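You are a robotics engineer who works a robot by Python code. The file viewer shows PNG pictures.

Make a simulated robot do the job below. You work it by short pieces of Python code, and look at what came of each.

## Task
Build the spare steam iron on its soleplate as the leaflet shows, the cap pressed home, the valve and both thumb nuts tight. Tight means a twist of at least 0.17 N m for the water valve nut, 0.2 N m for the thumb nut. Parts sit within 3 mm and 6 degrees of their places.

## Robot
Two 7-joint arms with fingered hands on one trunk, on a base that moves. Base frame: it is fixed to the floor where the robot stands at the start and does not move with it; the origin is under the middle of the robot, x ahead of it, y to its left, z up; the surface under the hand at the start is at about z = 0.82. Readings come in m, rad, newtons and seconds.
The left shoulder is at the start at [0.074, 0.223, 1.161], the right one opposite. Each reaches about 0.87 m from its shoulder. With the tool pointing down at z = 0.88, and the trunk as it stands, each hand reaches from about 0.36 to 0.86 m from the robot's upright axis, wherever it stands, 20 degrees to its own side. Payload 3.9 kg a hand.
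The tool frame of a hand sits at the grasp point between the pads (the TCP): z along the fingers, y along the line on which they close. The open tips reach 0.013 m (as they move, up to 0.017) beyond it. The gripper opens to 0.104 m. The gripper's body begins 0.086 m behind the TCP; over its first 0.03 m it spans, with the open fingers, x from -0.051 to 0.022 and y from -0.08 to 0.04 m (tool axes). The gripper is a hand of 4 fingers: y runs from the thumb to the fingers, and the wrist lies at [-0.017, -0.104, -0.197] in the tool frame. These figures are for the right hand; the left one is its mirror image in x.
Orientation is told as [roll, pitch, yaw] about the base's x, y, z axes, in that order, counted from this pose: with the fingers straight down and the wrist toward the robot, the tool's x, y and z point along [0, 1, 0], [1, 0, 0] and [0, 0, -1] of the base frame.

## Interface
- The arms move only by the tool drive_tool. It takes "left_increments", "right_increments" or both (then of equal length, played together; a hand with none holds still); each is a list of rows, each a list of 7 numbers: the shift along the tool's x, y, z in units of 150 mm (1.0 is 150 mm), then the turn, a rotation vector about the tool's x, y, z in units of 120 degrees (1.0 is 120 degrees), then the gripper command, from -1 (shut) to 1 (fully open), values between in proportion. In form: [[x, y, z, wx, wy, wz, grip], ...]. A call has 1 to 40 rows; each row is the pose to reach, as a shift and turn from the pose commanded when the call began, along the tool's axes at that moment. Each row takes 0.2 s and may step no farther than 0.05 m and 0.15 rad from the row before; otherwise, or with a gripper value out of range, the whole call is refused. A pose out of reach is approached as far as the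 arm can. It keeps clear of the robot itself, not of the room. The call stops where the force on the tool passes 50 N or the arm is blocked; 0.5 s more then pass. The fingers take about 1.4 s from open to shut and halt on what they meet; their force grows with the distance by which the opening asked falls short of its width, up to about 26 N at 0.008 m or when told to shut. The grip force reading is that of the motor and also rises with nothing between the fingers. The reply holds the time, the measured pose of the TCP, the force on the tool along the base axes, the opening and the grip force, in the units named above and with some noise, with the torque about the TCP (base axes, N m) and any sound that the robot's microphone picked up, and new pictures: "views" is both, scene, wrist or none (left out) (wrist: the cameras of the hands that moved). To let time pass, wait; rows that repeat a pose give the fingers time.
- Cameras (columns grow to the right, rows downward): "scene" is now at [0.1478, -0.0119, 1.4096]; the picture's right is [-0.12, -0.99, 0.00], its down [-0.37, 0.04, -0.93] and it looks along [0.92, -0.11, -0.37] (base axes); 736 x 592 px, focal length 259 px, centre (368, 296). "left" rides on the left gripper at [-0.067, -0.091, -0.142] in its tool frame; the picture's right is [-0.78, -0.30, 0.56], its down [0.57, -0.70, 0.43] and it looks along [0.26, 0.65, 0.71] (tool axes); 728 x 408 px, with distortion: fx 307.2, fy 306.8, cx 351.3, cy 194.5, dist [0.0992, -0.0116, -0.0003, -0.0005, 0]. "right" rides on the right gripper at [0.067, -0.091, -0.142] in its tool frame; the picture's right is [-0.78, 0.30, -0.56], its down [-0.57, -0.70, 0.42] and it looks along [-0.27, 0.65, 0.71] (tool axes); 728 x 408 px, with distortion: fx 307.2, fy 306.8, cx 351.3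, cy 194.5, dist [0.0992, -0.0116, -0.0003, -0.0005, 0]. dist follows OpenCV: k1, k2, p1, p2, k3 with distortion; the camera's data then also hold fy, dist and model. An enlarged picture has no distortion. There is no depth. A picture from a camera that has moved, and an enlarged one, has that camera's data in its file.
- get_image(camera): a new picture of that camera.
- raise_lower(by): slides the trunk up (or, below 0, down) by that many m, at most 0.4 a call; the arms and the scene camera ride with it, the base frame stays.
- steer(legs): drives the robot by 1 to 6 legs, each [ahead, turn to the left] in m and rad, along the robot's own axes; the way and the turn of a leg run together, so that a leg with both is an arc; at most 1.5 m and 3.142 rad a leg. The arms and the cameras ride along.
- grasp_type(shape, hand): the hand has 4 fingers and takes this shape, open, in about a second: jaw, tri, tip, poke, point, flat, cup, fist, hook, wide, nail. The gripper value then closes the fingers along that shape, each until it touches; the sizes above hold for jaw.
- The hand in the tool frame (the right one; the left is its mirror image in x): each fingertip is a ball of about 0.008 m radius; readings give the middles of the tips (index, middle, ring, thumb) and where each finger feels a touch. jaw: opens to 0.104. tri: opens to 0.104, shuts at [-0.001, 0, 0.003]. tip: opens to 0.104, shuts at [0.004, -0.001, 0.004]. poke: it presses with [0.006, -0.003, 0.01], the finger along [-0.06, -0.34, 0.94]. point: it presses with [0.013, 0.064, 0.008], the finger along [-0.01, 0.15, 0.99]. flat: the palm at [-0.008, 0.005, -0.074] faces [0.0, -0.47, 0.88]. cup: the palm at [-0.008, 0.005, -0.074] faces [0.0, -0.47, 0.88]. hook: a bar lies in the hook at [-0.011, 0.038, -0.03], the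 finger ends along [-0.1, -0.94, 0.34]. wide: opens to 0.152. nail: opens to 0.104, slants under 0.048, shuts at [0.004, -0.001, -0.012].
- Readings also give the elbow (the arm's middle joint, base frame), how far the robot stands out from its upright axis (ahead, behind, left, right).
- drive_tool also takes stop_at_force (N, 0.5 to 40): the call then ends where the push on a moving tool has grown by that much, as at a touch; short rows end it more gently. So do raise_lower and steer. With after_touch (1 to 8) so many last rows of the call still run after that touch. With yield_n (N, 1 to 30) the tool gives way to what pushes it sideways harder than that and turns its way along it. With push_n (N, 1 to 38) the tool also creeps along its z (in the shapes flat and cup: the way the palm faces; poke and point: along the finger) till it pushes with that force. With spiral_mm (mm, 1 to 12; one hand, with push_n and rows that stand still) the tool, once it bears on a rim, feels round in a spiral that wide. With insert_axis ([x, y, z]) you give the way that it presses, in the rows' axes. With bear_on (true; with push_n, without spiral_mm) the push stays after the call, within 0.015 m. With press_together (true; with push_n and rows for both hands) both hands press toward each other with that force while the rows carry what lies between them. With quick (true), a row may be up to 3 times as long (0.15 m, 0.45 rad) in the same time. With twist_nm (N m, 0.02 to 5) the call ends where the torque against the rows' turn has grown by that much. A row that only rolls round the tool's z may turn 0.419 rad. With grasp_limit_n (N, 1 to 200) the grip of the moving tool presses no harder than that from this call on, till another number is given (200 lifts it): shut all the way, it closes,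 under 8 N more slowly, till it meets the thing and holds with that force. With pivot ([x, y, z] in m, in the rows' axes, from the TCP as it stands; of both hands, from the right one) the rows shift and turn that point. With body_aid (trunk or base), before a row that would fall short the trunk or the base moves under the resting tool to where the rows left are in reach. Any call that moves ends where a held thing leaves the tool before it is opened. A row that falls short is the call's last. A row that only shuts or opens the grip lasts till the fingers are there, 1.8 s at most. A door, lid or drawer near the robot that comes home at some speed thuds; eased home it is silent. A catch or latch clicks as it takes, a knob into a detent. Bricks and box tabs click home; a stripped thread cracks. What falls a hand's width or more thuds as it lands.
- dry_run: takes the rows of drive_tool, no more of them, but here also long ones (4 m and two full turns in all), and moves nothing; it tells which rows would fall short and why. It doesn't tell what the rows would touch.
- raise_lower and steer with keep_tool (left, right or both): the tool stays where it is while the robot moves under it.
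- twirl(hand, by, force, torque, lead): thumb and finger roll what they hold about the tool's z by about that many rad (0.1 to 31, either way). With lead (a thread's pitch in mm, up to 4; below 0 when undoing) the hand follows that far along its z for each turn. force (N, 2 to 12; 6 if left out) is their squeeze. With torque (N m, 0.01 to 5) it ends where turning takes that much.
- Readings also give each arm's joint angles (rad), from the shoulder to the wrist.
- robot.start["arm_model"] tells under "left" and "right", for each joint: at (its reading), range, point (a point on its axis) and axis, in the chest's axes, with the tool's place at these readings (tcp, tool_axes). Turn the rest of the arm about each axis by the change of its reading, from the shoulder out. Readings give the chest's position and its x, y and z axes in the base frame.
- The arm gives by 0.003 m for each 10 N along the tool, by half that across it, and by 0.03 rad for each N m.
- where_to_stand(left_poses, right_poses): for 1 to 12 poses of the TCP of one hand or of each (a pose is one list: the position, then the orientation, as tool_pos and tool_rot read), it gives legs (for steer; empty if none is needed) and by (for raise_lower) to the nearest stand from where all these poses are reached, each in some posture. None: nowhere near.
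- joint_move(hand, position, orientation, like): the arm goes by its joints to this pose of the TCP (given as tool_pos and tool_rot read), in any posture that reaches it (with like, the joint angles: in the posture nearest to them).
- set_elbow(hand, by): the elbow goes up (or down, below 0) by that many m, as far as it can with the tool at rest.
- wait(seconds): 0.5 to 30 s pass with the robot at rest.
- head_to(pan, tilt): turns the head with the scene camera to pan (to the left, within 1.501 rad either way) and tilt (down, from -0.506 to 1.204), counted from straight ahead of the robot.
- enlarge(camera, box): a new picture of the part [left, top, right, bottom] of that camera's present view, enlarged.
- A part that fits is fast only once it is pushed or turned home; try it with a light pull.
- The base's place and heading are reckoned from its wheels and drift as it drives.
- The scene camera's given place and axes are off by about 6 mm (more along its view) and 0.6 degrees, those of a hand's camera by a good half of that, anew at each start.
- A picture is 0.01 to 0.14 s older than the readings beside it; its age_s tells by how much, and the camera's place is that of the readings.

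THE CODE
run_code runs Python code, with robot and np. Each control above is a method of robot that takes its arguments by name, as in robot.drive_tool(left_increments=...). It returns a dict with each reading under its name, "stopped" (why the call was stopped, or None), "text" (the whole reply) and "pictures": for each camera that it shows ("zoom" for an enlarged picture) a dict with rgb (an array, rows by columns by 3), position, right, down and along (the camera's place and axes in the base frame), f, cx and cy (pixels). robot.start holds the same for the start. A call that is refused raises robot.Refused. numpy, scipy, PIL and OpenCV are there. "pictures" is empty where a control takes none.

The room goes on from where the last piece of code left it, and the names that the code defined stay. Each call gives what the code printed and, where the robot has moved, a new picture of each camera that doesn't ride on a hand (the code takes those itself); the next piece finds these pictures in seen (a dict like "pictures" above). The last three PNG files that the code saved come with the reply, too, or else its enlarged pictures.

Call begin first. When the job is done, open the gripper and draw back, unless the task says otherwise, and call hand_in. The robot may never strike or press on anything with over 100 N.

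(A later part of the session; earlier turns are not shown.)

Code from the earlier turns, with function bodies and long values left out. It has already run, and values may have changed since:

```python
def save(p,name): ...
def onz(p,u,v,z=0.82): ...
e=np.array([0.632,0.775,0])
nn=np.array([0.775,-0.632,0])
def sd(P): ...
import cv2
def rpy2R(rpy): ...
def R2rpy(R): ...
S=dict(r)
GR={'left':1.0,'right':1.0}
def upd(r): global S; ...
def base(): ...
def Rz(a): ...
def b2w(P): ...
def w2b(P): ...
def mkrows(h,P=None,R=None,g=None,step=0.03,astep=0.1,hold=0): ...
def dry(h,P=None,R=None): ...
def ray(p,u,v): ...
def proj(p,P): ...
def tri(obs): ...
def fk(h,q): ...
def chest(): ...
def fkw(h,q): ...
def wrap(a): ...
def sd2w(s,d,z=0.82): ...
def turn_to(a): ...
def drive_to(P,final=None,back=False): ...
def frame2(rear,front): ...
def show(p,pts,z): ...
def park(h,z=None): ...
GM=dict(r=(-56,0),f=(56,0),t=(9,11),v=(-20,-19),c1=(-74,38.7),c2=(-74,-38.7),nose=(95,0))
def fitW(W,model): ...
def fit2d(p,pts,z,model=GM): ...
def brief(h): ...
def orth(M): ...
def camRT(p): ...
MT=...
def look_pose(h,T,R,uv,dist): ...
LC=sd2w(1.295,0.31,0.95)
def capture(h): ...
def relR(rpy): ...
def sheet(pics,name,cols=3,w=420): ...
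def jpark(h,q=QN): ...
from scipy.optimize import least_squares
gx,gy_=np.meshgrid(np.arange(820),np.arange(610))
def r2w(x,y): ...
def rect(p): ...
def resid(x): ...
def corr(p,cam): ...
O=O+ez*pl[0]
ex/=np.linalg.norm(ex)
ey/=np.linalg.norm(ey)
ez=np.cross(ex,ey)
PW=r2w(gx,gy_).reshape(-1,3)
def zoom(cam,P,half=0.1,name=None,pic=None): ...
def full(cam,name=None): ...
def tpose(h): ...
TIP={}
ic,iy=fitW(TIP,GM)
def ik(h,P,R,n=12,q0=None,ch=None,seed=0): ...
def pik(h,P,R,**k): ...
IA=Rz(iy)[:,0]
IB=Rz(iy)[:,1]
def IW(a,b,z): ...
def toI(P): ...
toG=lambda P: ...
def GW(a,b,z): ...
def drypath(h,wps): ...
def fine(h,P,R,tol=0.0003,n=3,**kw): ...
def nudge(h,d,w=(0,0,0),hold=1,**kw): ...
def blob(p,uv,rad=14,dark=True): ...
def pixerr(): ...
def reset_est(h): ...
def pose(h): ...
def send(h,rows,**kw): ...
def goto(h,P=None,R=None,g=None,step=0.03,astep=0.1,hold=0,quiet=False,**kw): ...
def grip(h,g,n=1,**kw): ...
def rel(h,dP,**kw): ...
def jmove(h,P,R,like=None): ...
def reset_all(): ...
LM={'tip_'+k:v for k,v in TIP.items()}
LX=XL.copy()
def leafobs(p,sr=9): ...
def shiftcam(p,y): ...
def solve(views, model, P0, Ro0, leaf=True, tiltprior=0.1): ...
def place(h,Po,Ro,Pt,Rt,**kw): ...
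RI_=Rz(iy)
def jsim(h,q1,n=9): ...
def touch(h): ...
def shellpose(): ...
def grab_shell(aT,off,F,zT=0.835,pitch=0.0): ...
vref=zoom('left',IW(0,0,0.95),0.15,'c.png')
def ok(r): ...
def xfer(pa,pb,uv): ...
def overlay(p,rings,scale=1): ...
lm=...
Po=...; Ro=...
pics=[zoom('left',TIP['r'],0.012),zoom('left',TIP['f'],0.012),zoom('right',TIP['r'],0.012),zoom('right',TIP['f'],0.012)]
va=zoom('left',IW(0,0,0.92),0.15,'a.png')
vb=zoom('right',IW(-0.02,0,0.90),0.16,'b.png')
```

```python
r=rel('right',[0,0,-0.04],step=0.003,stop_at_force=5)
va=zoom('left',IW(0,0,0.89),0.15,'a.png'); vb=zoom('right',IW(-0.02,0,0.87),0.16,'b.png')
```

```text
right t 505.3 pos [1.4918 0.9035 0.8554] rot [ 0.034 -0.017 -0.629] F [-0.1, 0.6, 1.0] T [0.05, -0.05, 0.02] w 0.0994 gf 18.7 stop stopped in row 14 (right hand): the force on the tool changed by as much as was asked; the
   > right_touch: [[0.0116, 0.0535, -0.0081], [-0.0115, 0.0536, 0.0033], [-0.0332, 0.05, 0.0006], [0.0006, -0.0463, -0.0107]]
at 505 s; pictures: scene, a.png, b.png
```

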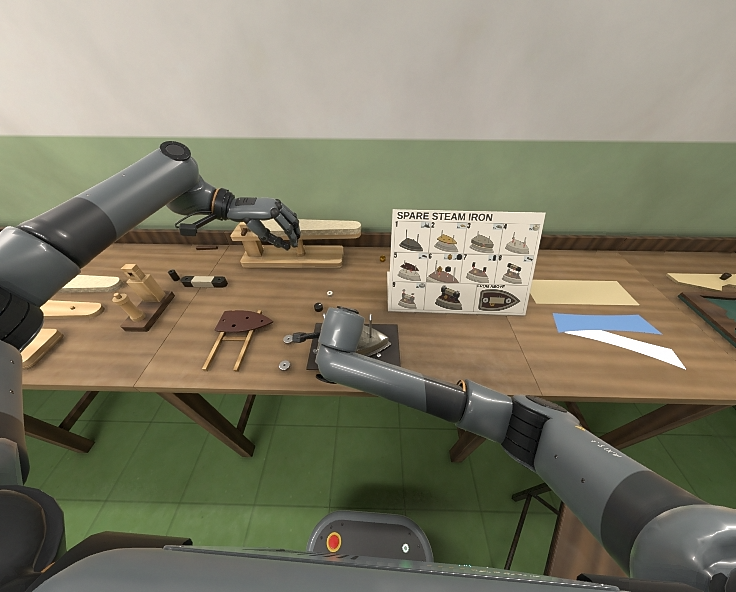

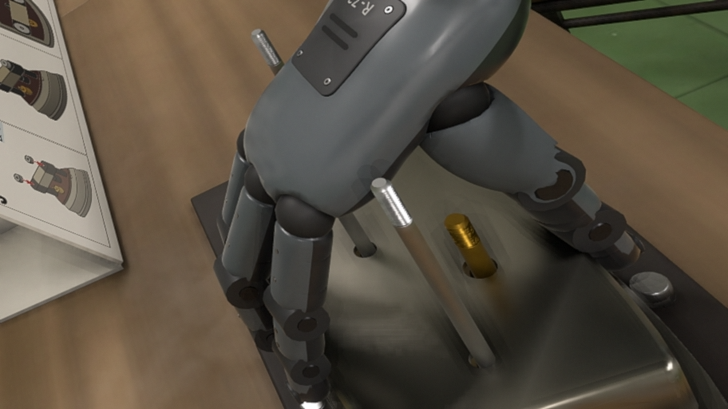

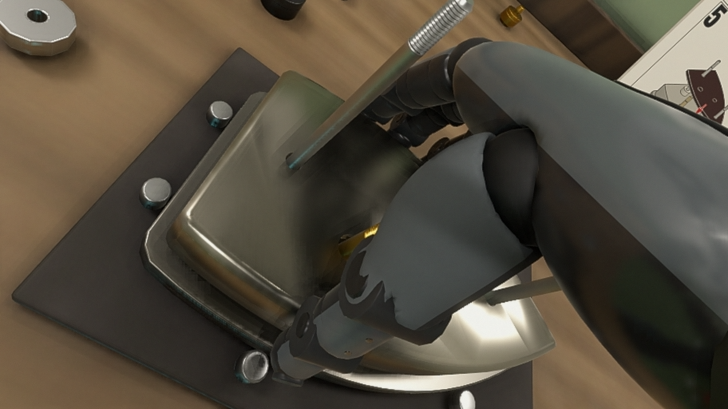

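```python
grip('right',0.62,2)
r=rel('right',[0,0,0.125],step=0.012,stop_at_force=4)
goto('right',sd2w(1.35,0.08,1.0),relR([0,0,0]),quiet=True)
va=zoom('left',IW(0,0,0.88),0.15,'a.png'); vs=zoom('scene',IW(0,0,0.89),0.12,'b.png')
```

```text
right t 507.0 pos [1.4918 0.9035 0.8553] rot [ 0.034 -0.018 -0.628] F [1.3, 0.6, 0.2] T [-0.02, 0.01, 0.0] w 0.1255 gf 0.1 stop 
   > right_mean force: [-0.2, -0.05, 0.23]
right t 512.5 pos [1.4913 0.9048 0.9829] rot [ 0.034 -0.018 -0.628] F [-0.2, 0.0, -0.1] T [-0.01, 0.01, 0.0] w 0.1255 gf 0.0 stop
at 515 s; pictures: scene, a.png, b.png
```

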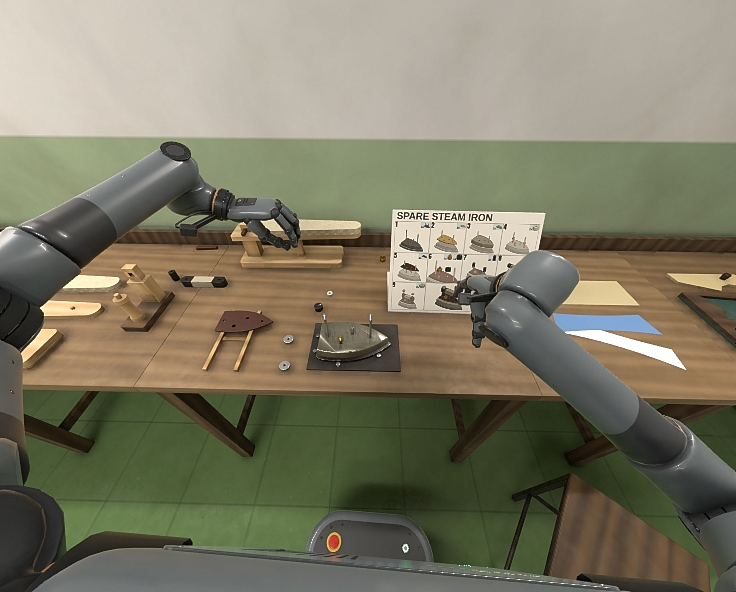

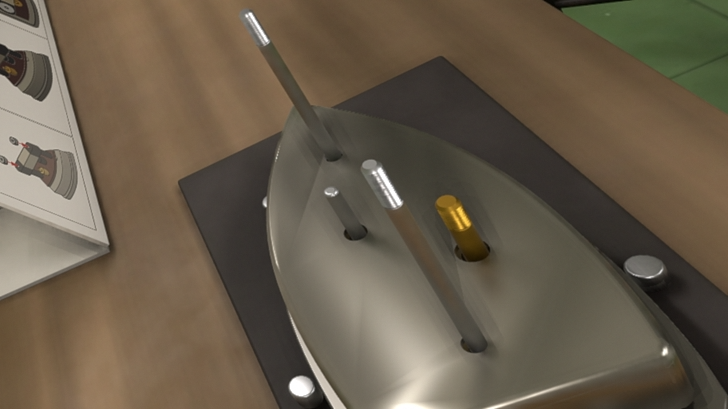

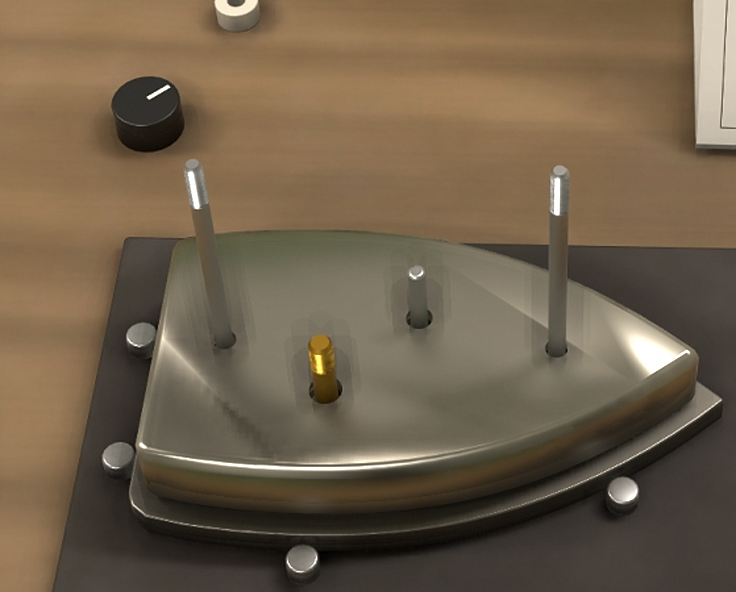

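```python
Po,Ro=solve([(va,dict(tip_f=(247,14),tip_r=(370,165),tip_t=(330,191),tip_v=(446,202),pinN=(645,268),matFF=(179,181),matFN=(441,55.5)),dict(f=(333,155),t=(356,232),v=(472.5,250.5),r=(474,343.5))),
             (vs,dict(tip_r=(192,164),tip_f=(560.5,171),tip_t=(416.5,271.5),tip_v=(320,342),pinN=(301.5,560),pinFN=(623,492),pinRN=(118,457),pinRF=(141.5,338)),dict(r=(225,340),t=(419,319),v=(325,390.5),f=(556,349)))],GM,IW(0,0,0.865),RI_)
Tv=sd2w(1.42,0.48,0.88)
R=relR([0,-0.45,-1.3]); P=look_pose('left',Tv,R,(500,150),0.52); print(sd(P),sd(P+R@MT['left'][1]))
dry('left',P,R)
```

```text
v0 tip_f [-2.3 -1.6]  v0 tip_r [ 0.6 -0.3]  v0 tip_t [0.9 0.9]  v0 tip_v [-0.5  0.4]  v0 pinN [-0.7 -1.2]  v0 matFF [-1.5 -0.3]  v0 matFN [0.9 1.4]  v0 f [1.1 0.1]  v0 t [-0.2 -0.3]  v0 v [-0.5  0.1]  v0 r [0.6 0.3]  leaf 9 [0.4 0.2]
     cam [ 0.8 -0.8  0.7 -0.8  0.   0.3]
  v1 tip_r [-0.3  0.4]  v1 tip_f [-0.2 -0.1]  v1 tip_t [0.3 1.5]  v1 tip_v [1.1 0.6]  v1 pinN [-0.  -1.5]  v1 pinFN [-0.7 -0.2]  v1 pinRN [-0.3  0.9]  v1 pinRF [-0.  -1.2]  v1 r [-1.2  0.3]  v1 t [ 0.3 -0.6]  v1 v [ 0.5 -0.5]  v1 f [0.7 0.2]
     cam [-0.7 -0.9  0.2 -0.2 -0.  -0.6]
pos in iron frame mm [ -0.32   0.15 865.85] rot mrad (a,b,z) [  8.6   1.9 -11.3] sig [ 9.68 14.04  3.5   0.18  0.18  0.29]
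[1.746 0.555 1.055] [1.868 0.452 1.143]
left hand would fall short: row 3, 4, 5, 6, 7, 8, 9 (row 3: the arm is stretched; short by 0.031 m and 0.017 rad; no clear posture reaches the last pose from here; it does with the base 0.3 m ahead and 0.0 to the left; with body_aid the robot looks for a place from which the rows are in reach)
left fingertips at the last pose, as now bent (base frame): [[1.899, 0.688, 1.056], [1.917, 0.682, 1.057], [1.934, 0.675, 1.061], [1.914, 0.704, 1.048]]
at 515 s; pictures: scene
```

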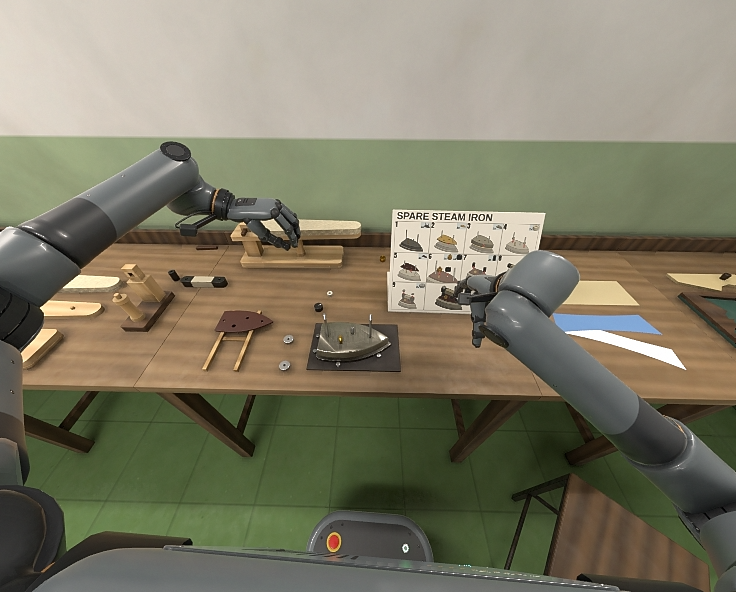

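```python
goto('left',sd2w(1.92,0.12,1.1),relR([0,0,-0.6]),quiet=True)
goto('right',sd2w(1.2,0.05,1.08),relR([0,0,0]),quiet=True)
upd(robot.raise_lower(by=0.15)); reset_all(); print(S['chest position'])
R=relR([0,0.5,1.7]); P=b2w([0.42,-0.3,1.1]); dry('right',P,R)
```

```text
[1.0166, 1.1633, 1.3717]
every row is in reach
right fingertips at the last pose, as now bent (base frame): [[1.168, 0.726, 1.071], [1.188, 0.713, 1.069], [1.21, 0.701, 1.073], [1.115, 0.617, 1.139]]
at 522 s; pictures: scene
```

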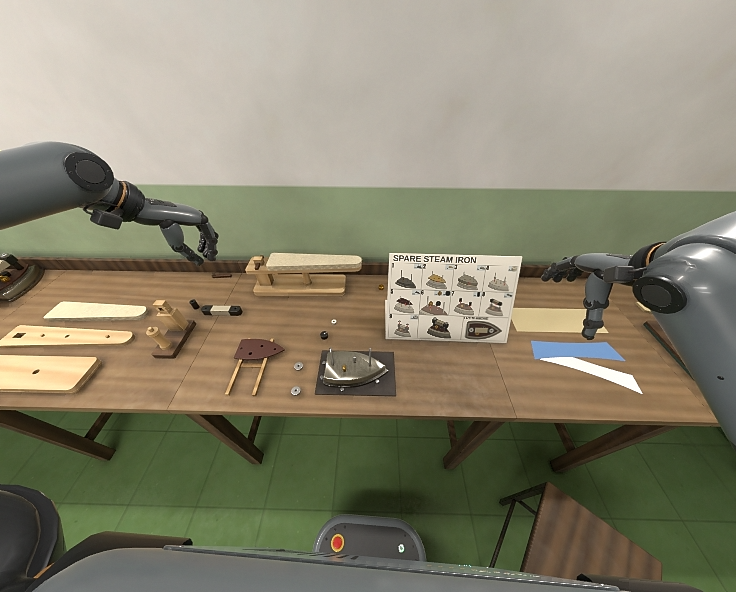

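```python
R=relR([0,-0.1,2.1]); P=b2w([0.40,-0.3,1.08])
goto('right',P,R,g=-0.8,astep=0.13)
wc=full('right','a.png')
```

```text
right t 525.6 pos [1.1316 0.6784 1.0817] rot [-0.001 -0.1    1.411] F [-0.4, -1.1, 0.3] T [-0.01, 0.01, -0.02] w 0.016 gf 0.2 stop
at 526 s; pictures: scene, a.png
```

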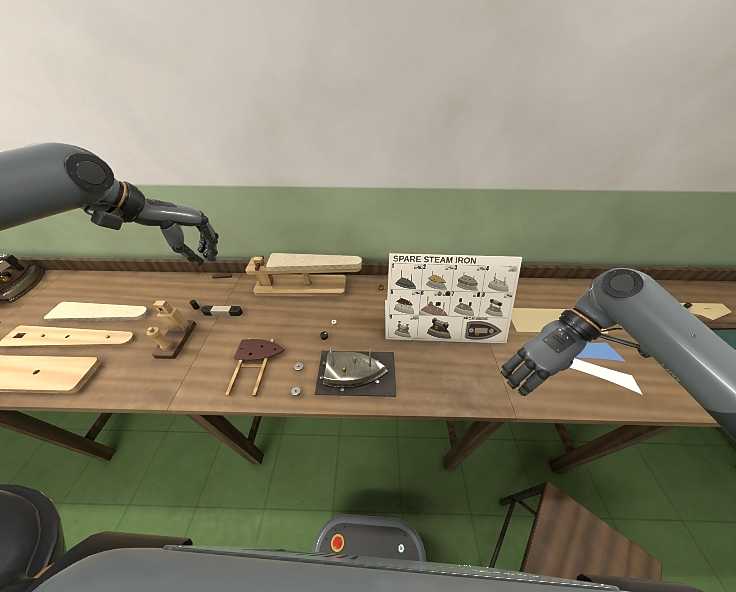

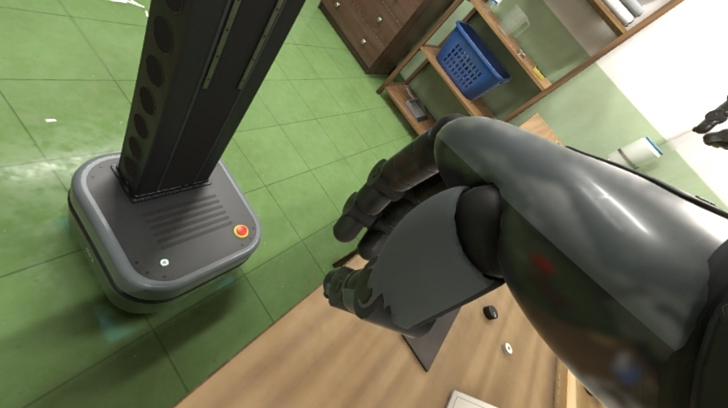

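```python
for uv in [(132,200),(210,182),(116,168)]: print(w2b(onz(wc,*uv,0.262)).round(3))
for uv in [(186,0),(305,0),(152,0)]:
    o,d=ray(wc,*uv); ob=w2b(o); db=Rz(-base()[2])@d
    print(uv,[ (ob+db*(x-ob[0])/db[0]).round(3) for x in (-0.06,-0.16)])
goto('right',b2w([0.48,-0.33,1.2]),relR([0,0,0]),astep=0.13,quiet=True)
ps=full('scene')
z1=zoom('scene',sd2w(1.7,0.45,0.88),0.3,'a.png')
Tv=sd2w(1.42,0.45,0.9)
R=relR([0,-0.45,-0.9]); P=look_pose('left',Tv,R,(500,150),0.5); print(sd(P),sd(P+R@MT['left'][1]))
dry('left',P,R)
```

```text
[-0.053 -0.117  0.262]
[-0.051  0.105  0.262]
[-0.162 -0.111  0.262]
(186, 0) [array([-0.06 , -0.117,  0.888]), array([-0.16 , -0.05 ,  0.817])]
(305, 0) [array([-0.06 ,  0.102,  0.941]), array([-0.16 ,  0.217,  0.882])]
(152, 0) [array([-0.06 , -0.162,  0.876]), array([-0.16 , -0.105,  0.803])]
[1.734 0.399 1.065] [1.806 0.258 1.153]
left hand would fall short: row 9, 10 (row 9: the arm is stretched; short by 0.01 m and 0.017 rad; no clear posture reaches the last pose from here; it does with the base 0.1 m ahead and 0.0 to the left; with body_aid the robot looks for a place from which the rows are in reach)
left fingertips at the last pose, as now bent (base frame): [[1.774, 0.773, 1.067], [1.793, 0.774, 1.067], [1.812, 0.774, 1.071], [1.783, 0.794, 1.059]]
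at 529 s; pictures: scene, a.png
```

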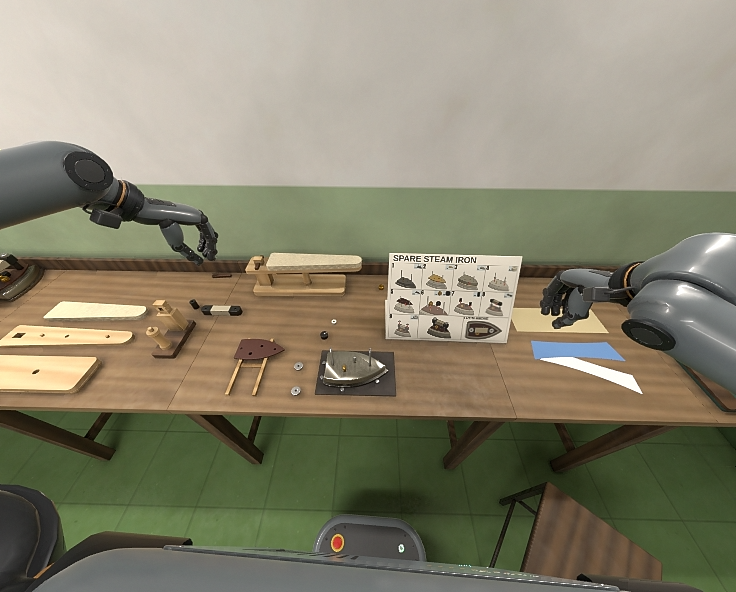

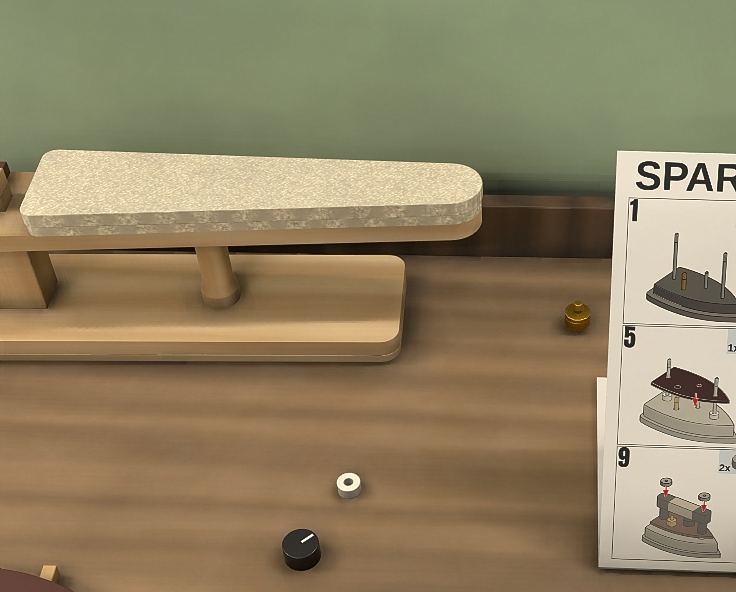

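```python
BASE0=base().copy(); print(BASE0)
goto('left',b2w([0.47,0.30,1.23]),relR([0,0,0]),quiet=True)
print(S['stands out'],sd(np.array(S['left_elbow'])),sd(np.array(S['right_elbow'])))
upd(robot.head_to(pan=0.0,tilt=0.9))
upd(robot.steer(legs=[[0.27,0]])); reset_all(); print(S['stopped'],sd(np.array([*base()[:2],0])))
z1=zoom('scene',sd2w(1.55,0.42,0.88),0.35,'a.png')
```

```text
[ 1.0155  1.1651 -0.691 ]
[0.533, 0.241, 0.582, 0.584] [ 2.059 -0.357  1.391] [ 1.032 -0.372  1.344]
None [ 1.543 -0.161  0.   ]
at 536 s; pictures: scene, a.png
```

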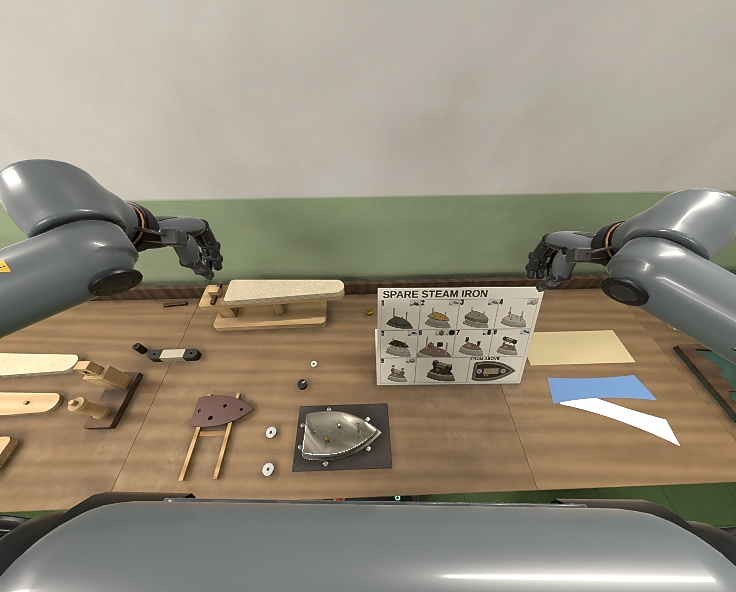

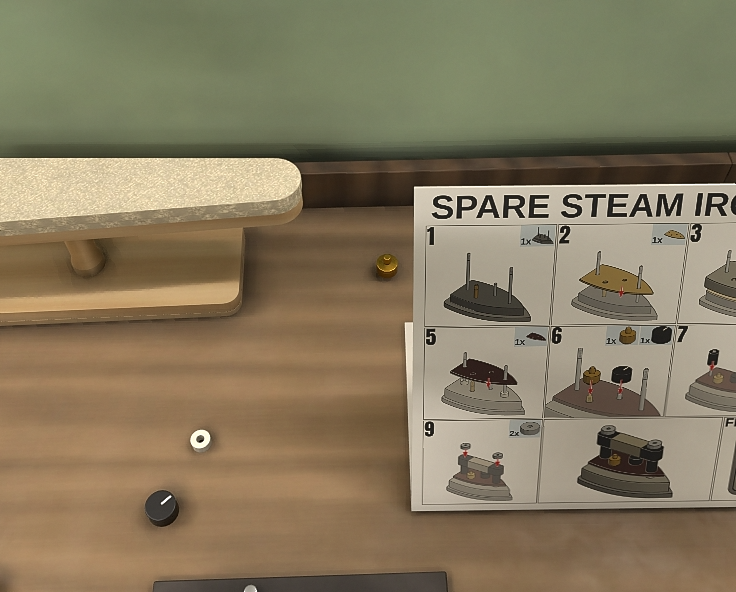

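```python
ps=full('scene')
H0=onz(ps,174,353,0.84); P2=onz(ps,139,348,0.84); print(sd(H0),sd(P2),[sd(onz(ps,u,v,z)) for u,v,z in [(141,374,0.83),(112,428,0.83),(85,362,0.95)]])
HD=base()[2]
upd(robot.raise_lower(by=-0.07)); reset_all()
hs=zoom('scene',(H0+P2)/2,0.13,'a.png')
upd(robot.grasp_type(shape='jaw',hand='left')); GR['left']=1.0
R=relR([0,0,0]); P=H0+e*0.075+[0,0,0.15]
goto('left',P,R,g=0.2); print(S['left_joint angles'],sd(np.array(S['left_elbow'])))
hw_=zoom('left',H0+e*0.02,0.15,'b.png')
```

```text
[2.147 0.327 0.84 ] [2.265 0.343 0.84 ] [array([2.221, 0.263, 0.83 ]), array([2.217, 0.117, 0.83 ]), array([2.275, 0.247, 0.95 ])]
left t 541.9 pos [2.0325 1.2083 0.9905] rot [ 0.001 -0.005 -0.691] F [-0.1, -0.1, -0.9] T [0.01, 0.02, 0.03] w 0.0629 gf 0.0 stop 
[-0.054, 1.26, 0.126, 1.255, 1.517, -0.939, -0.449] [ 2.042 -0.069  1.22 ]
at 542 s; pictures: scene, a.png, b.png
```

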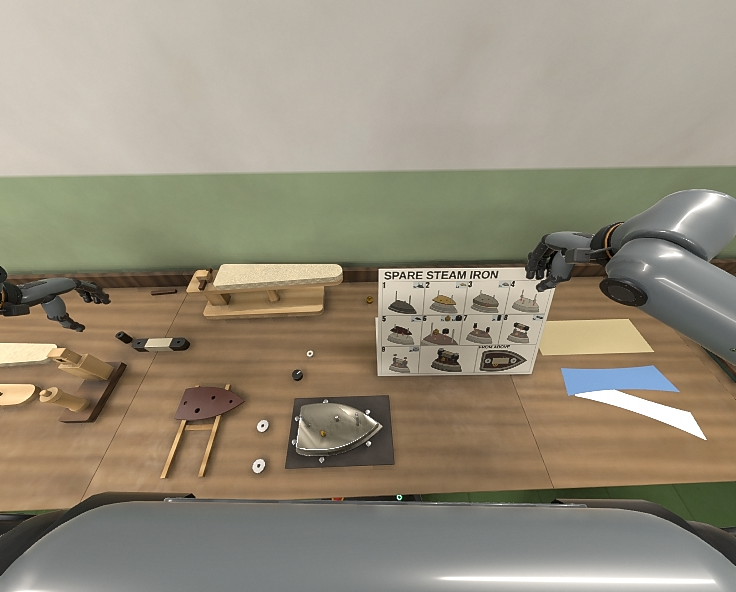

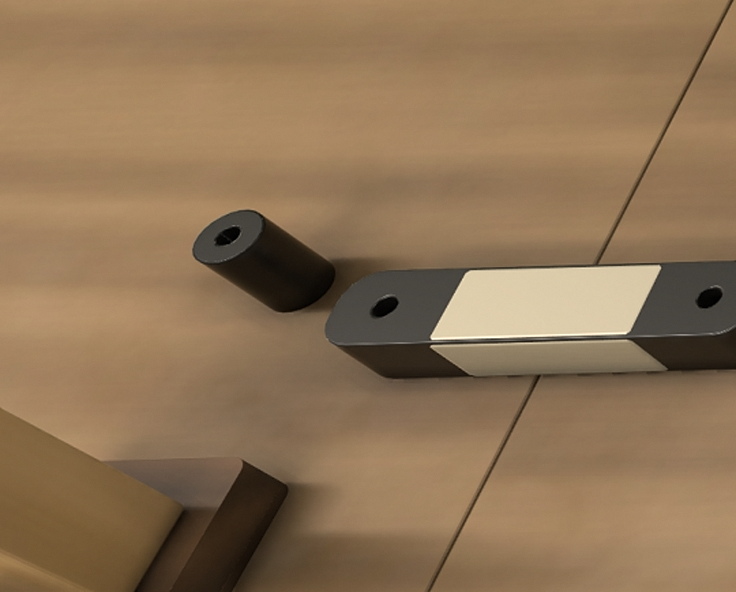

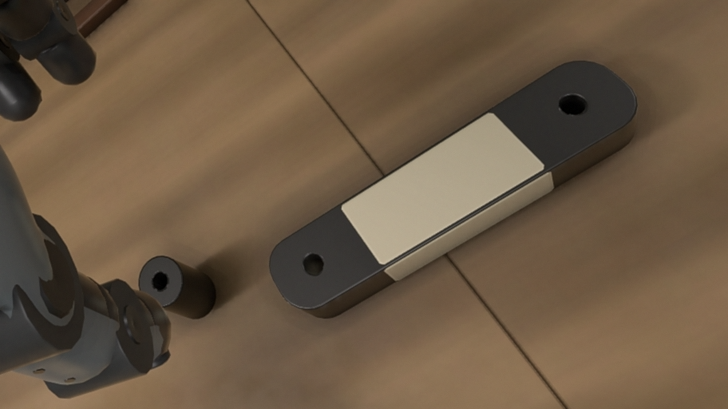

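```python
hA,r1=tri([(hs,385,306.5),(hw_,313.5,265)]); hB,r2=tri([(hs,709.5,297),(hw_,572.5,103.5)]); p2,r3=tri([(hs,228,236),(hw_,160.5,280.5)])
print(sd(hA),sd(hB),np.linalg.norm(hA-hB),r1,r2,sd(p2),r3)
hc=(hA+hB)/2; hx=(hB-hA)/np.linalg.norm(hB-hA); hyaw=np.arctan2(hx[1],hx[0]); print(hyaw,iy)
Rh=Rz(hyaw)
print([ (Rh.T@(onz(hw_,*uv,hc[2])-hc)*1000).round(1) for uv in [(400,170),(440,236),(272,285),(632,92)]])
print('post dia',np.linalg.norm(onz(hs,193,252,p2[2])-onz(hs,263,220,p2[2])))
print(tri([(hs,241,458),(hs,287,486)]) if 0 else [sd(onz(hs,287,486,0.82)),sd(onz(hs,241,458,0.84))])
```

```text
[2.2   0.32  0.847] [2.088 0.325 0.847] 0.11180281518945419 [0.0001, 0.0001] [0.0003, 0.0003] [2.259 0.341 0.859] [0.0003, 0.0003]
-2.21121458169666 -2.214062973475506
[array([-6.2, 13.4,  0. ]), array([-10. , -14.8,   0. ]), array([-74.8,   1.9,   0. ]), array([72.1, -6.9,  0. ])]
post dia 0.021288822708307946
[array([2.222, 0.265, 0.82 ]), array([2.224, 0.267, 0.84 ])]
at 542 s; pictures: none, as the robot has not moved
```

```python
Rh=rpy2R([0,0,hyaw+np.pi/2]); T=hc-Rh[:,0]*0.006
goto('left',[T[0],T[1],0.88],Rh,g=0.05,quiet=True)
ok(goto('left',[T[0],T[1],0.837],Rh,step=0.006,stop_at_force=3,quiet=True))
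grip('left',-1,2,grasp_limit_n=18)
ok(rel('left',[0,0,0.03],step=0.008,hold=2))
z=zoom('left',pose('left')[0],0.12,'a.png')
```

```text
left t 547.4 pos [1.9785 1.147  0.8356] rot [ 0.001  0.005 -0.639] F [0.1, -0.8, 0.2] T [-0.05, -0.02, -0.01] w 0.0241 gf 18.1 stop 
   > left_mean force: [0.03, -0.08, 0.25]
   > left_touch: [[-0.0076, 0.0135, 0.0036], [0.0108, 0.0121, 0.0031], [0.0312, 0.0125, 0.0009], [-0.0008, -0.0158, 0.003]]
left t 548.8 pos [1.9777 1.1464 0.8659] rot [ 0.001  0.004 -0.639] F [-0.3, -1.0, -1.7] T [-0.04, -0.02, 0.01] w 0.0237 gf 18.1 stop 
   > left_mean force: [0.06, 0.18, -1.12]
   > left_touch: [[-0.0086, 0.0131, 0.0038], [0.0111, 0.0127, 0.0034], [0.0309, 0.0134, 0.0017], [0.0003, -0.0169, 0.0035]]
at 549 s; pictures: scene, a.png
```

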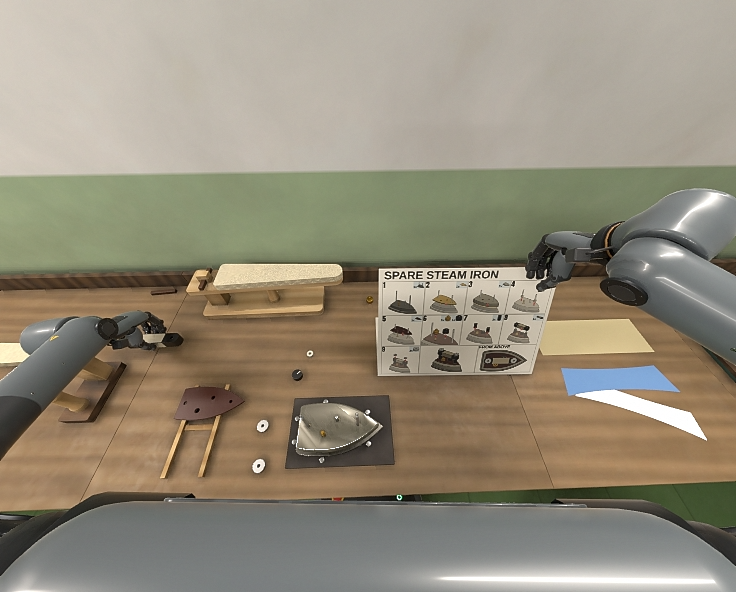

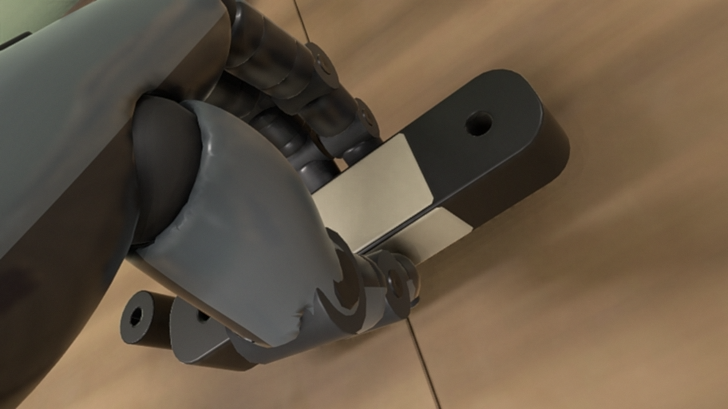

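```python
T=sd2w(1.875,0.315,0.87)
ok(goto('left',T,Rh,step=0.025,quiet=True))
goto('left',[T[0],T[1],0.83],Rh,step=0.005,stop_at_force=3,quiet=True)
grip('left',0.0,1)
rel('left',[0,0,0.09],quiet=True)
upd(robot.grasp_type(shape='tri',hand='left')); GR['left']=1
Rp=relR([0,0,0.5])
goto('left',[p2[0],p2[1],0.93],Rp,g=-0.1,quiet=True); print(S['left_joint angles'],sd(np.array(S['left_elbow'])),S['left_fingertips'])
z=zoom('left',p2,0.12,'a.png'); zs=zoom('scene',p2+[0,0,0.06],0.2,'b.png')
```

```text
left t 554.0 pos [1.8082 0.9474 0.8357] rot [ 0.002 -0.002 -0.638] F [0.3, 0.3, -1.6] T [-0.06, 0.06, 0.02] w 0.0234 gf 17.8 stop stopped in row 9 (left hand): the force on the tool changed by as much as was asked; the c
   > left_touch: [[-0.0076, 0.0134, 0.004], [0.0114, 0.0127, 0.0039], [0.0306, 0.0119, 0.0002], [-0.0001, -0.0169, 0.0035]]
left t 555.4 pos [1.8077 0.9479 0.8355] rot [ 0.004 -0.002 -0.638] F [-0.1, -0.4, 0.1] T [-0.02, -0.01, 0.0] w 0.0506 gf 0.1 stop 
   > left_mean force: [-0.04, -0.01, -0.25]
[0.103, 1.038, 0.075, 1.098, 0.96, -0.85, 0.115] [ 2.009 -0.038  1.169] [[-0.0109, 0.031, 0.0038], [0.0109, 0.0318, 0.0036], [0.0302, -0.0076, -0.0541], [0.0003, -0.0322, 0.0033]]
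at 560 s; pictures: scene, a.png, b.png
```

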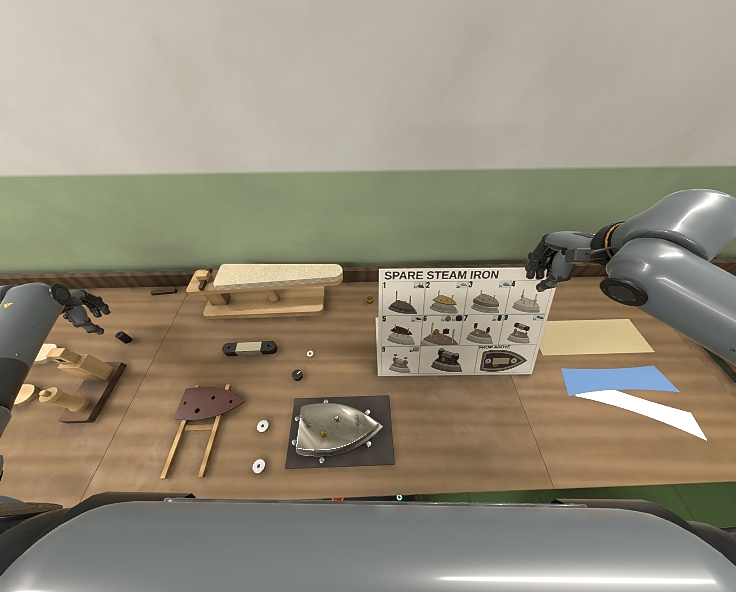

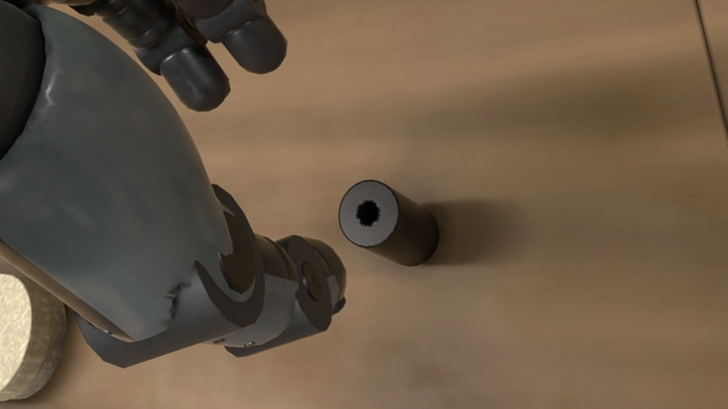

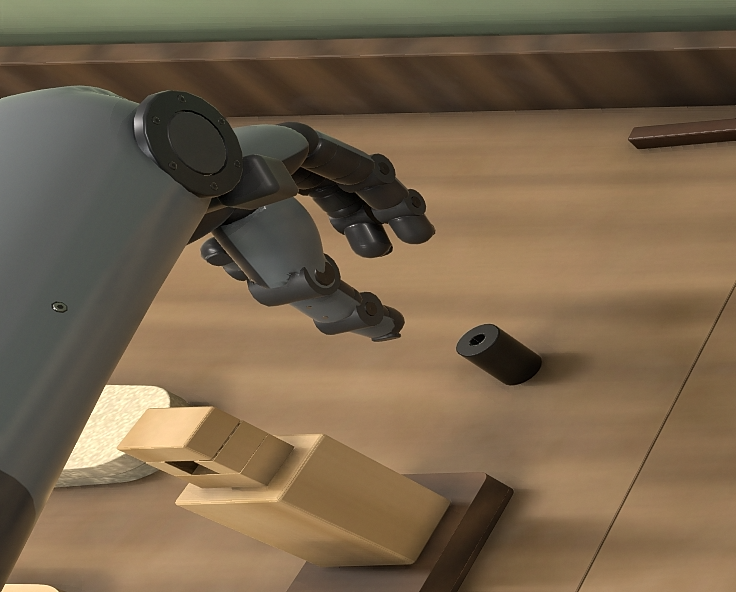

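```python
p2,res=tri([(z,368,213),(zs,477.5,340)]); print(sd(p2),res,sd(onz(zs,165,432,0.95)))
Rp=relR([0,0,0.95])
goto('left',[p2[0],p2[1],0.93],Rp,quiet=True)
ok(goto('left',[p2[0],p2[1],0.851],Rp,step=0.006,stop_at_force=3,quiet=True))
grip('left',-1,2,grasp_limit_n=10); print(S['left_fingertips'])
ok(rel('left',[0,0,0.05],step=0.01))
z=zoom('left',pose('left')[0],0.06,'a.png')
```

```text
[2.262 0.342 0.856] [0.0002, 0.0002] [2.278 0.237 0.95 ]
left t 567.3 pos [2.0702 1.2295 0.8503] rot [-0.002  0.003  0.257] F [0.4, 1.0, 0.7] T [0.02, 0.0, -0.02] w 0.0129 gf 7.5 stop 
   > left_mean force: [0.04, -0.01, 0.05]
   > left_touch: [[-0.0064, 0.0084, 0.0044], [0.008, 0.006, 0.0035], -, [-0.0011, -0.011, 0.0032]]
[[-0.0083, 0.014, 0.0051], [0.0113, 0.0111, 0.0048], [0.0298, -0.0068, -0.0563], [0.0006, -0.0178, 0.0034]]
left t 569.0 pos [2.0709 1.23   0.902 ] rot [-0.003  0.001  0.257] F [0.0, -0.6, 0.1] T [-0.02, -0.01, 0.02] w 0.0118 gf 9.6 stop 
   > left_touch: [[-0.0066, 0.0072, 0.0043], [0.0079, 0.0067, 0.0026], -, [-0.0009, -0.0125, 0.0028]]
at 569 s; pictures: scene, a.png
```

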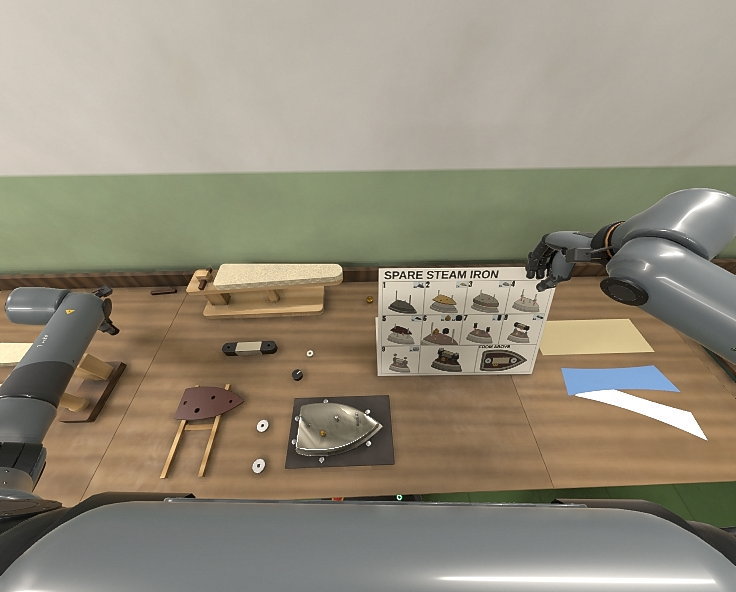

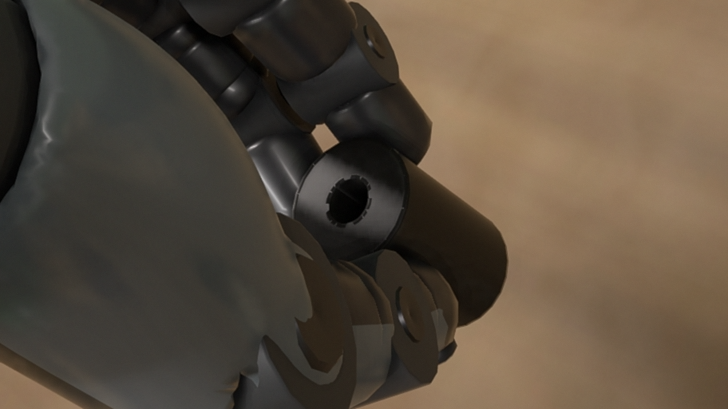

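```python
ok(goto('left',sd2w(2.1,0.33,0.95),relR([0,0,0.5]),step=0.025,quiet=True))
T=sd2w(1.615,0.28,0.93); Rq=relR([0,0,-0.6])
ok(goto('left',sd2w(1.75,0.29,0.95),Rq,step=0.025,quiet=True)); print(sd(np.array(S['left_elbow'])))
ok(goto('left',T,Rq,step=0.025,quiet=True))
ok(goto('left',[T[0],T[1],0.87],Rq,step=0.01,stop_at_force=3,quiet=True))
goto('left',[T[0],T[1],0.845],Rq,step=0.003,stop_at_force=2.5,quiet=True)
grip('left',-0.2,1)
rel('left',[0,0,0.1],step=0.015,quiet=True)
z=zoom('left',[T[0],T[1],0.84],0.12,'a.png'); wl=full('left','b.png')
```

```text
[ 2.002 -0.088  1.142]
left t 582.3 pos [1.614  0.7682 0.8511] rot [ 0.002  0.    -1.29 ] F [1.2, -0.1, 0.8] T [-0.03, 0.01, -0.01] w 0.0109 gf 10.1 stop stopped in row 9 (left hand): the force on the tool changed by as much as was asked; the c
   > left_touch: [[-0.0076, 0.0077, 0.0037], [0.0076, 0.0042, 0.0046], -, [-0.0001, -0.0125, 0.0027]]
left t 583.9 pos [1.6139 0.7682 0.851 ] rot [ 0.002  0.    -1.29 ] F [-0.3, 0.0, 0.6] T [0.02, -0.01, 0.05] w 0.0396 gf 0.1 stop 
   > left_mean force: [-0.09, -0.32, 0.33]
at 586 s; pictures: scene, a.png, b.png
```

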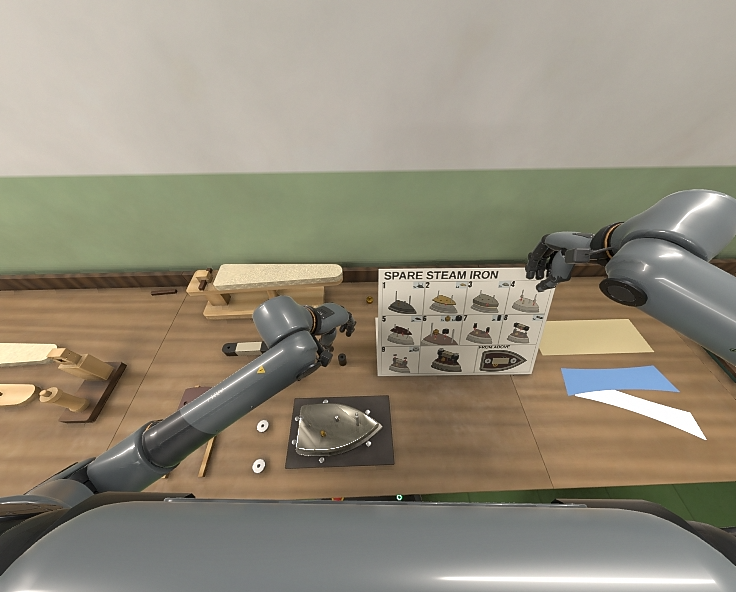

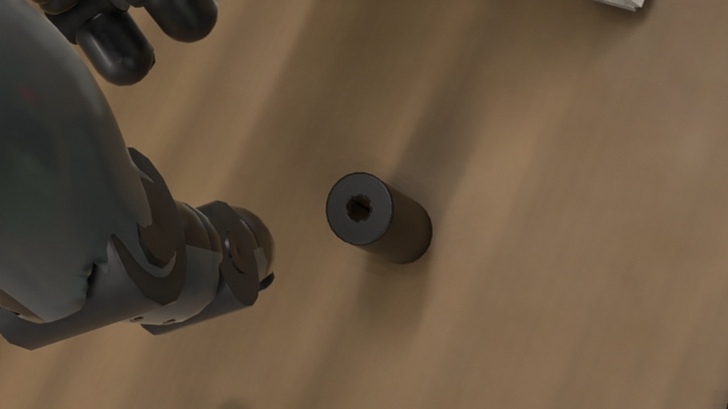

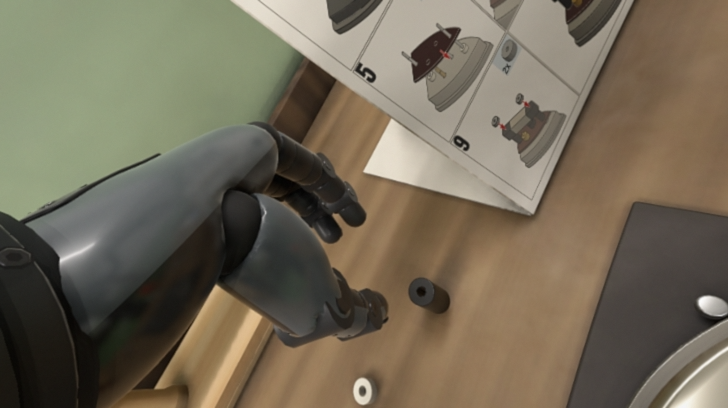

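```python
goto('left',sd2w(1.75,0.28,1.1),relR([0,0,-0.3]),quiet=True)
upd(robot.raise_lower(by=0.05)); reset_all()
goto('left',b2w([0.5,0.25,1.2]),relR([0,0,0]),quiet=True)
print(sd(pose('left')[0]),sd(pose('right')[0]),sd(np.array(S['left_elbow'])),sd(np.array(S['right_elbow'])),S['chest position'])
upd(robot.steer(legs=[[0,-1.13]])); reset_all(); print(S['stopped'],base(),sd(np.array([*base()[:2],0])))
upd(robot.head_to(pan=0.8,tilt=0.9))
print(sd(pose('left')[0]),sd(np.array(S['left_elbow'])),S['left_joint angles'])
```

```text
[1.791 0.339 1.201] [1.207 0.315 1.181] [1.835 0.04  1.11 ] [ 1.03  -0.096  1.322] [1.2258, 0.9894, 1.3588]
None [ 1.2255  0.9876 -1.821 ] [ 1.54 -0.16  0.  ]
[1.197 0.279 1.2  ] [1.483 0.189 1.106] [0.339, 0.284, -0.012, 2.342, 0.236, -2.002, 0.293]
at 596 s; pictures: scene
```

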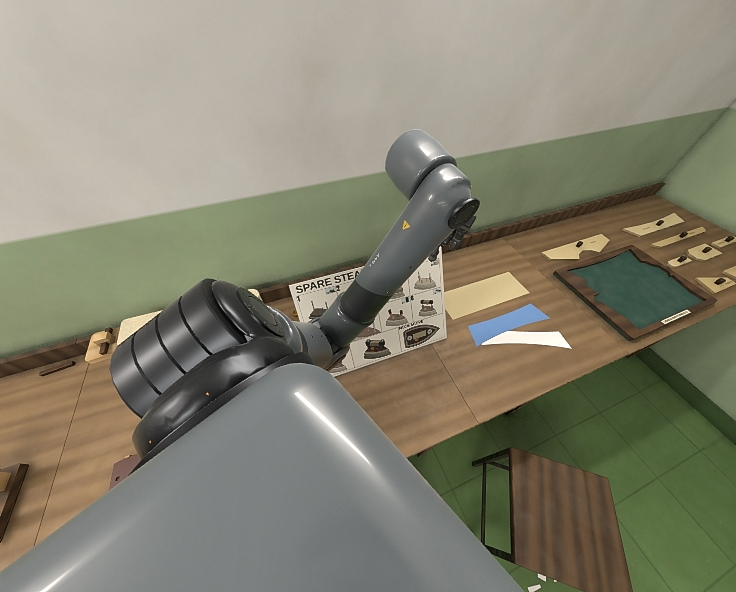

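```python
upd(robot.set_elbow(hand='left',by=0.3)); reset_est('left'); print(sd(np.array(S['left_elbow'])),S['left_joint angles'])
BY=-0.684   # world yaw of +d
def sdR(yaw,pitch=0,roll=0): return Rz(BY+yaw)@rpy2R([roll,pitch,0])
R=sdR(-1.45); P=sd2w(1.42,0.47,1.17)
pik('left',P,R,q0=S['left_joint angles'],n=3)
dry('left',P,R)
```

```text
[1.634 0.352 1.401] [0.483, 1.7, -0.483, 2.466, 1.061, -1.122, 1.148]
  margin 0.16 [ 0.84  2.4  -1.58  1.95 -0.25  0.6   1.77] elbow [1.736 0.246 1.521]
  margin 0.14 [ 1.28  2.42 -1.61  2.14  2.23 -0.69 -0.61] elbow [1.763 0.242 1.484]
every row is in reach
left fingertips at the last pose, as now bent (base frame): [[1.616, 0.477, 1.167], [1.632, 0.466, 1.167], [1.667, 0.486, 1.225], [1.654, 0.521, 1.168]]
at 598 s; pictures: scene
```

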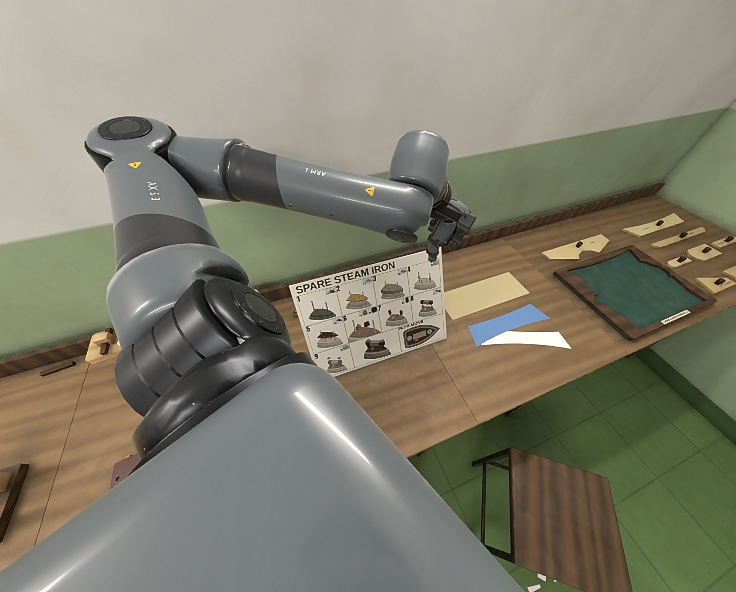

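```python
SD0=nn*0.486/(nn@nn); e=e/np.linalg.norm(e); nn=nn/np.linalg.norm(nn)
def sd(P): P=np.array(P); return np.array([(P-SD0)@e,(P-SD0)@nn,P[2]]).round(3)
def sd2w(s,d,z=0.82): return SD0+e*s+nn*d+np.array([0,0,z])
def apply_T(th,t):
    global O,ex,ey,ez,LX,PW,ic,iy,IA,IB,RI_,e,nn,SD0,BY,LC
    M=Rz(th); t=np.array([t[0],t[1],0]); f=lambda X:X@M.T+t
    O=f(O); ex,ey,ez=M@ex,M@ey,M@ez; LX=f(LX); PW=r2w(gx,gy_).reshape(-1,3); LC=f(LC)
    for D_ in (LM,TIP):
        for k in D_: D_[k]=f(D_[k])
    ic=f(ic); iy+=th; RI_=Rz(iy); IA,IB=RI_[:,0],RI_[:,1]; e=M@e; nn=M@nn; SD0=f(SD0); BY+=th
def fitT(obs):
    # obs: list of (pic,X,uv)
    c=np.mean([o[1] for o in obs],0); c[2]=0
    def f(x): return np.concatenate([proj(p,Rz(x[0])@(X-c)+c+[x[1],x[2],0])-uv for p,X,uv in obs])
    s_=least_squares(f,np.zeros(3),loss='soft_l1',x_scale=0.001); x=s_.x
    print('n',len(obs),'dtheta',round(x[0],4),'shift mm',(x[1:]*1000).round(1),'rms',np.sqrt((f(x)**2).mean()).round(2))
    apply_T(x[0],(c+[x[1],x[2],0]-Rz(x[0])@c)[:2])
zl=zoom('scene',LC,0.27,'a.png')
for sr_ in (30,9):
    L=leafobs(zl,sr_); fitT([(zl,X,uv) for X,uv in L])
print(sd(onz(zl,0,0)), sd(O), sd(ic))
```

```text
n 135 dtheta 0.009 shift mm [ 6.5 -0.5] rms 0.11
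n 137 dtheta 0.0 shift mm [-0. -0.] rms 0.1
[1.516 0.909 0.82 ] [1.507 0.383 1.085] [1.622 0.103 0.925]
at 598 s; pictures: a.png
```

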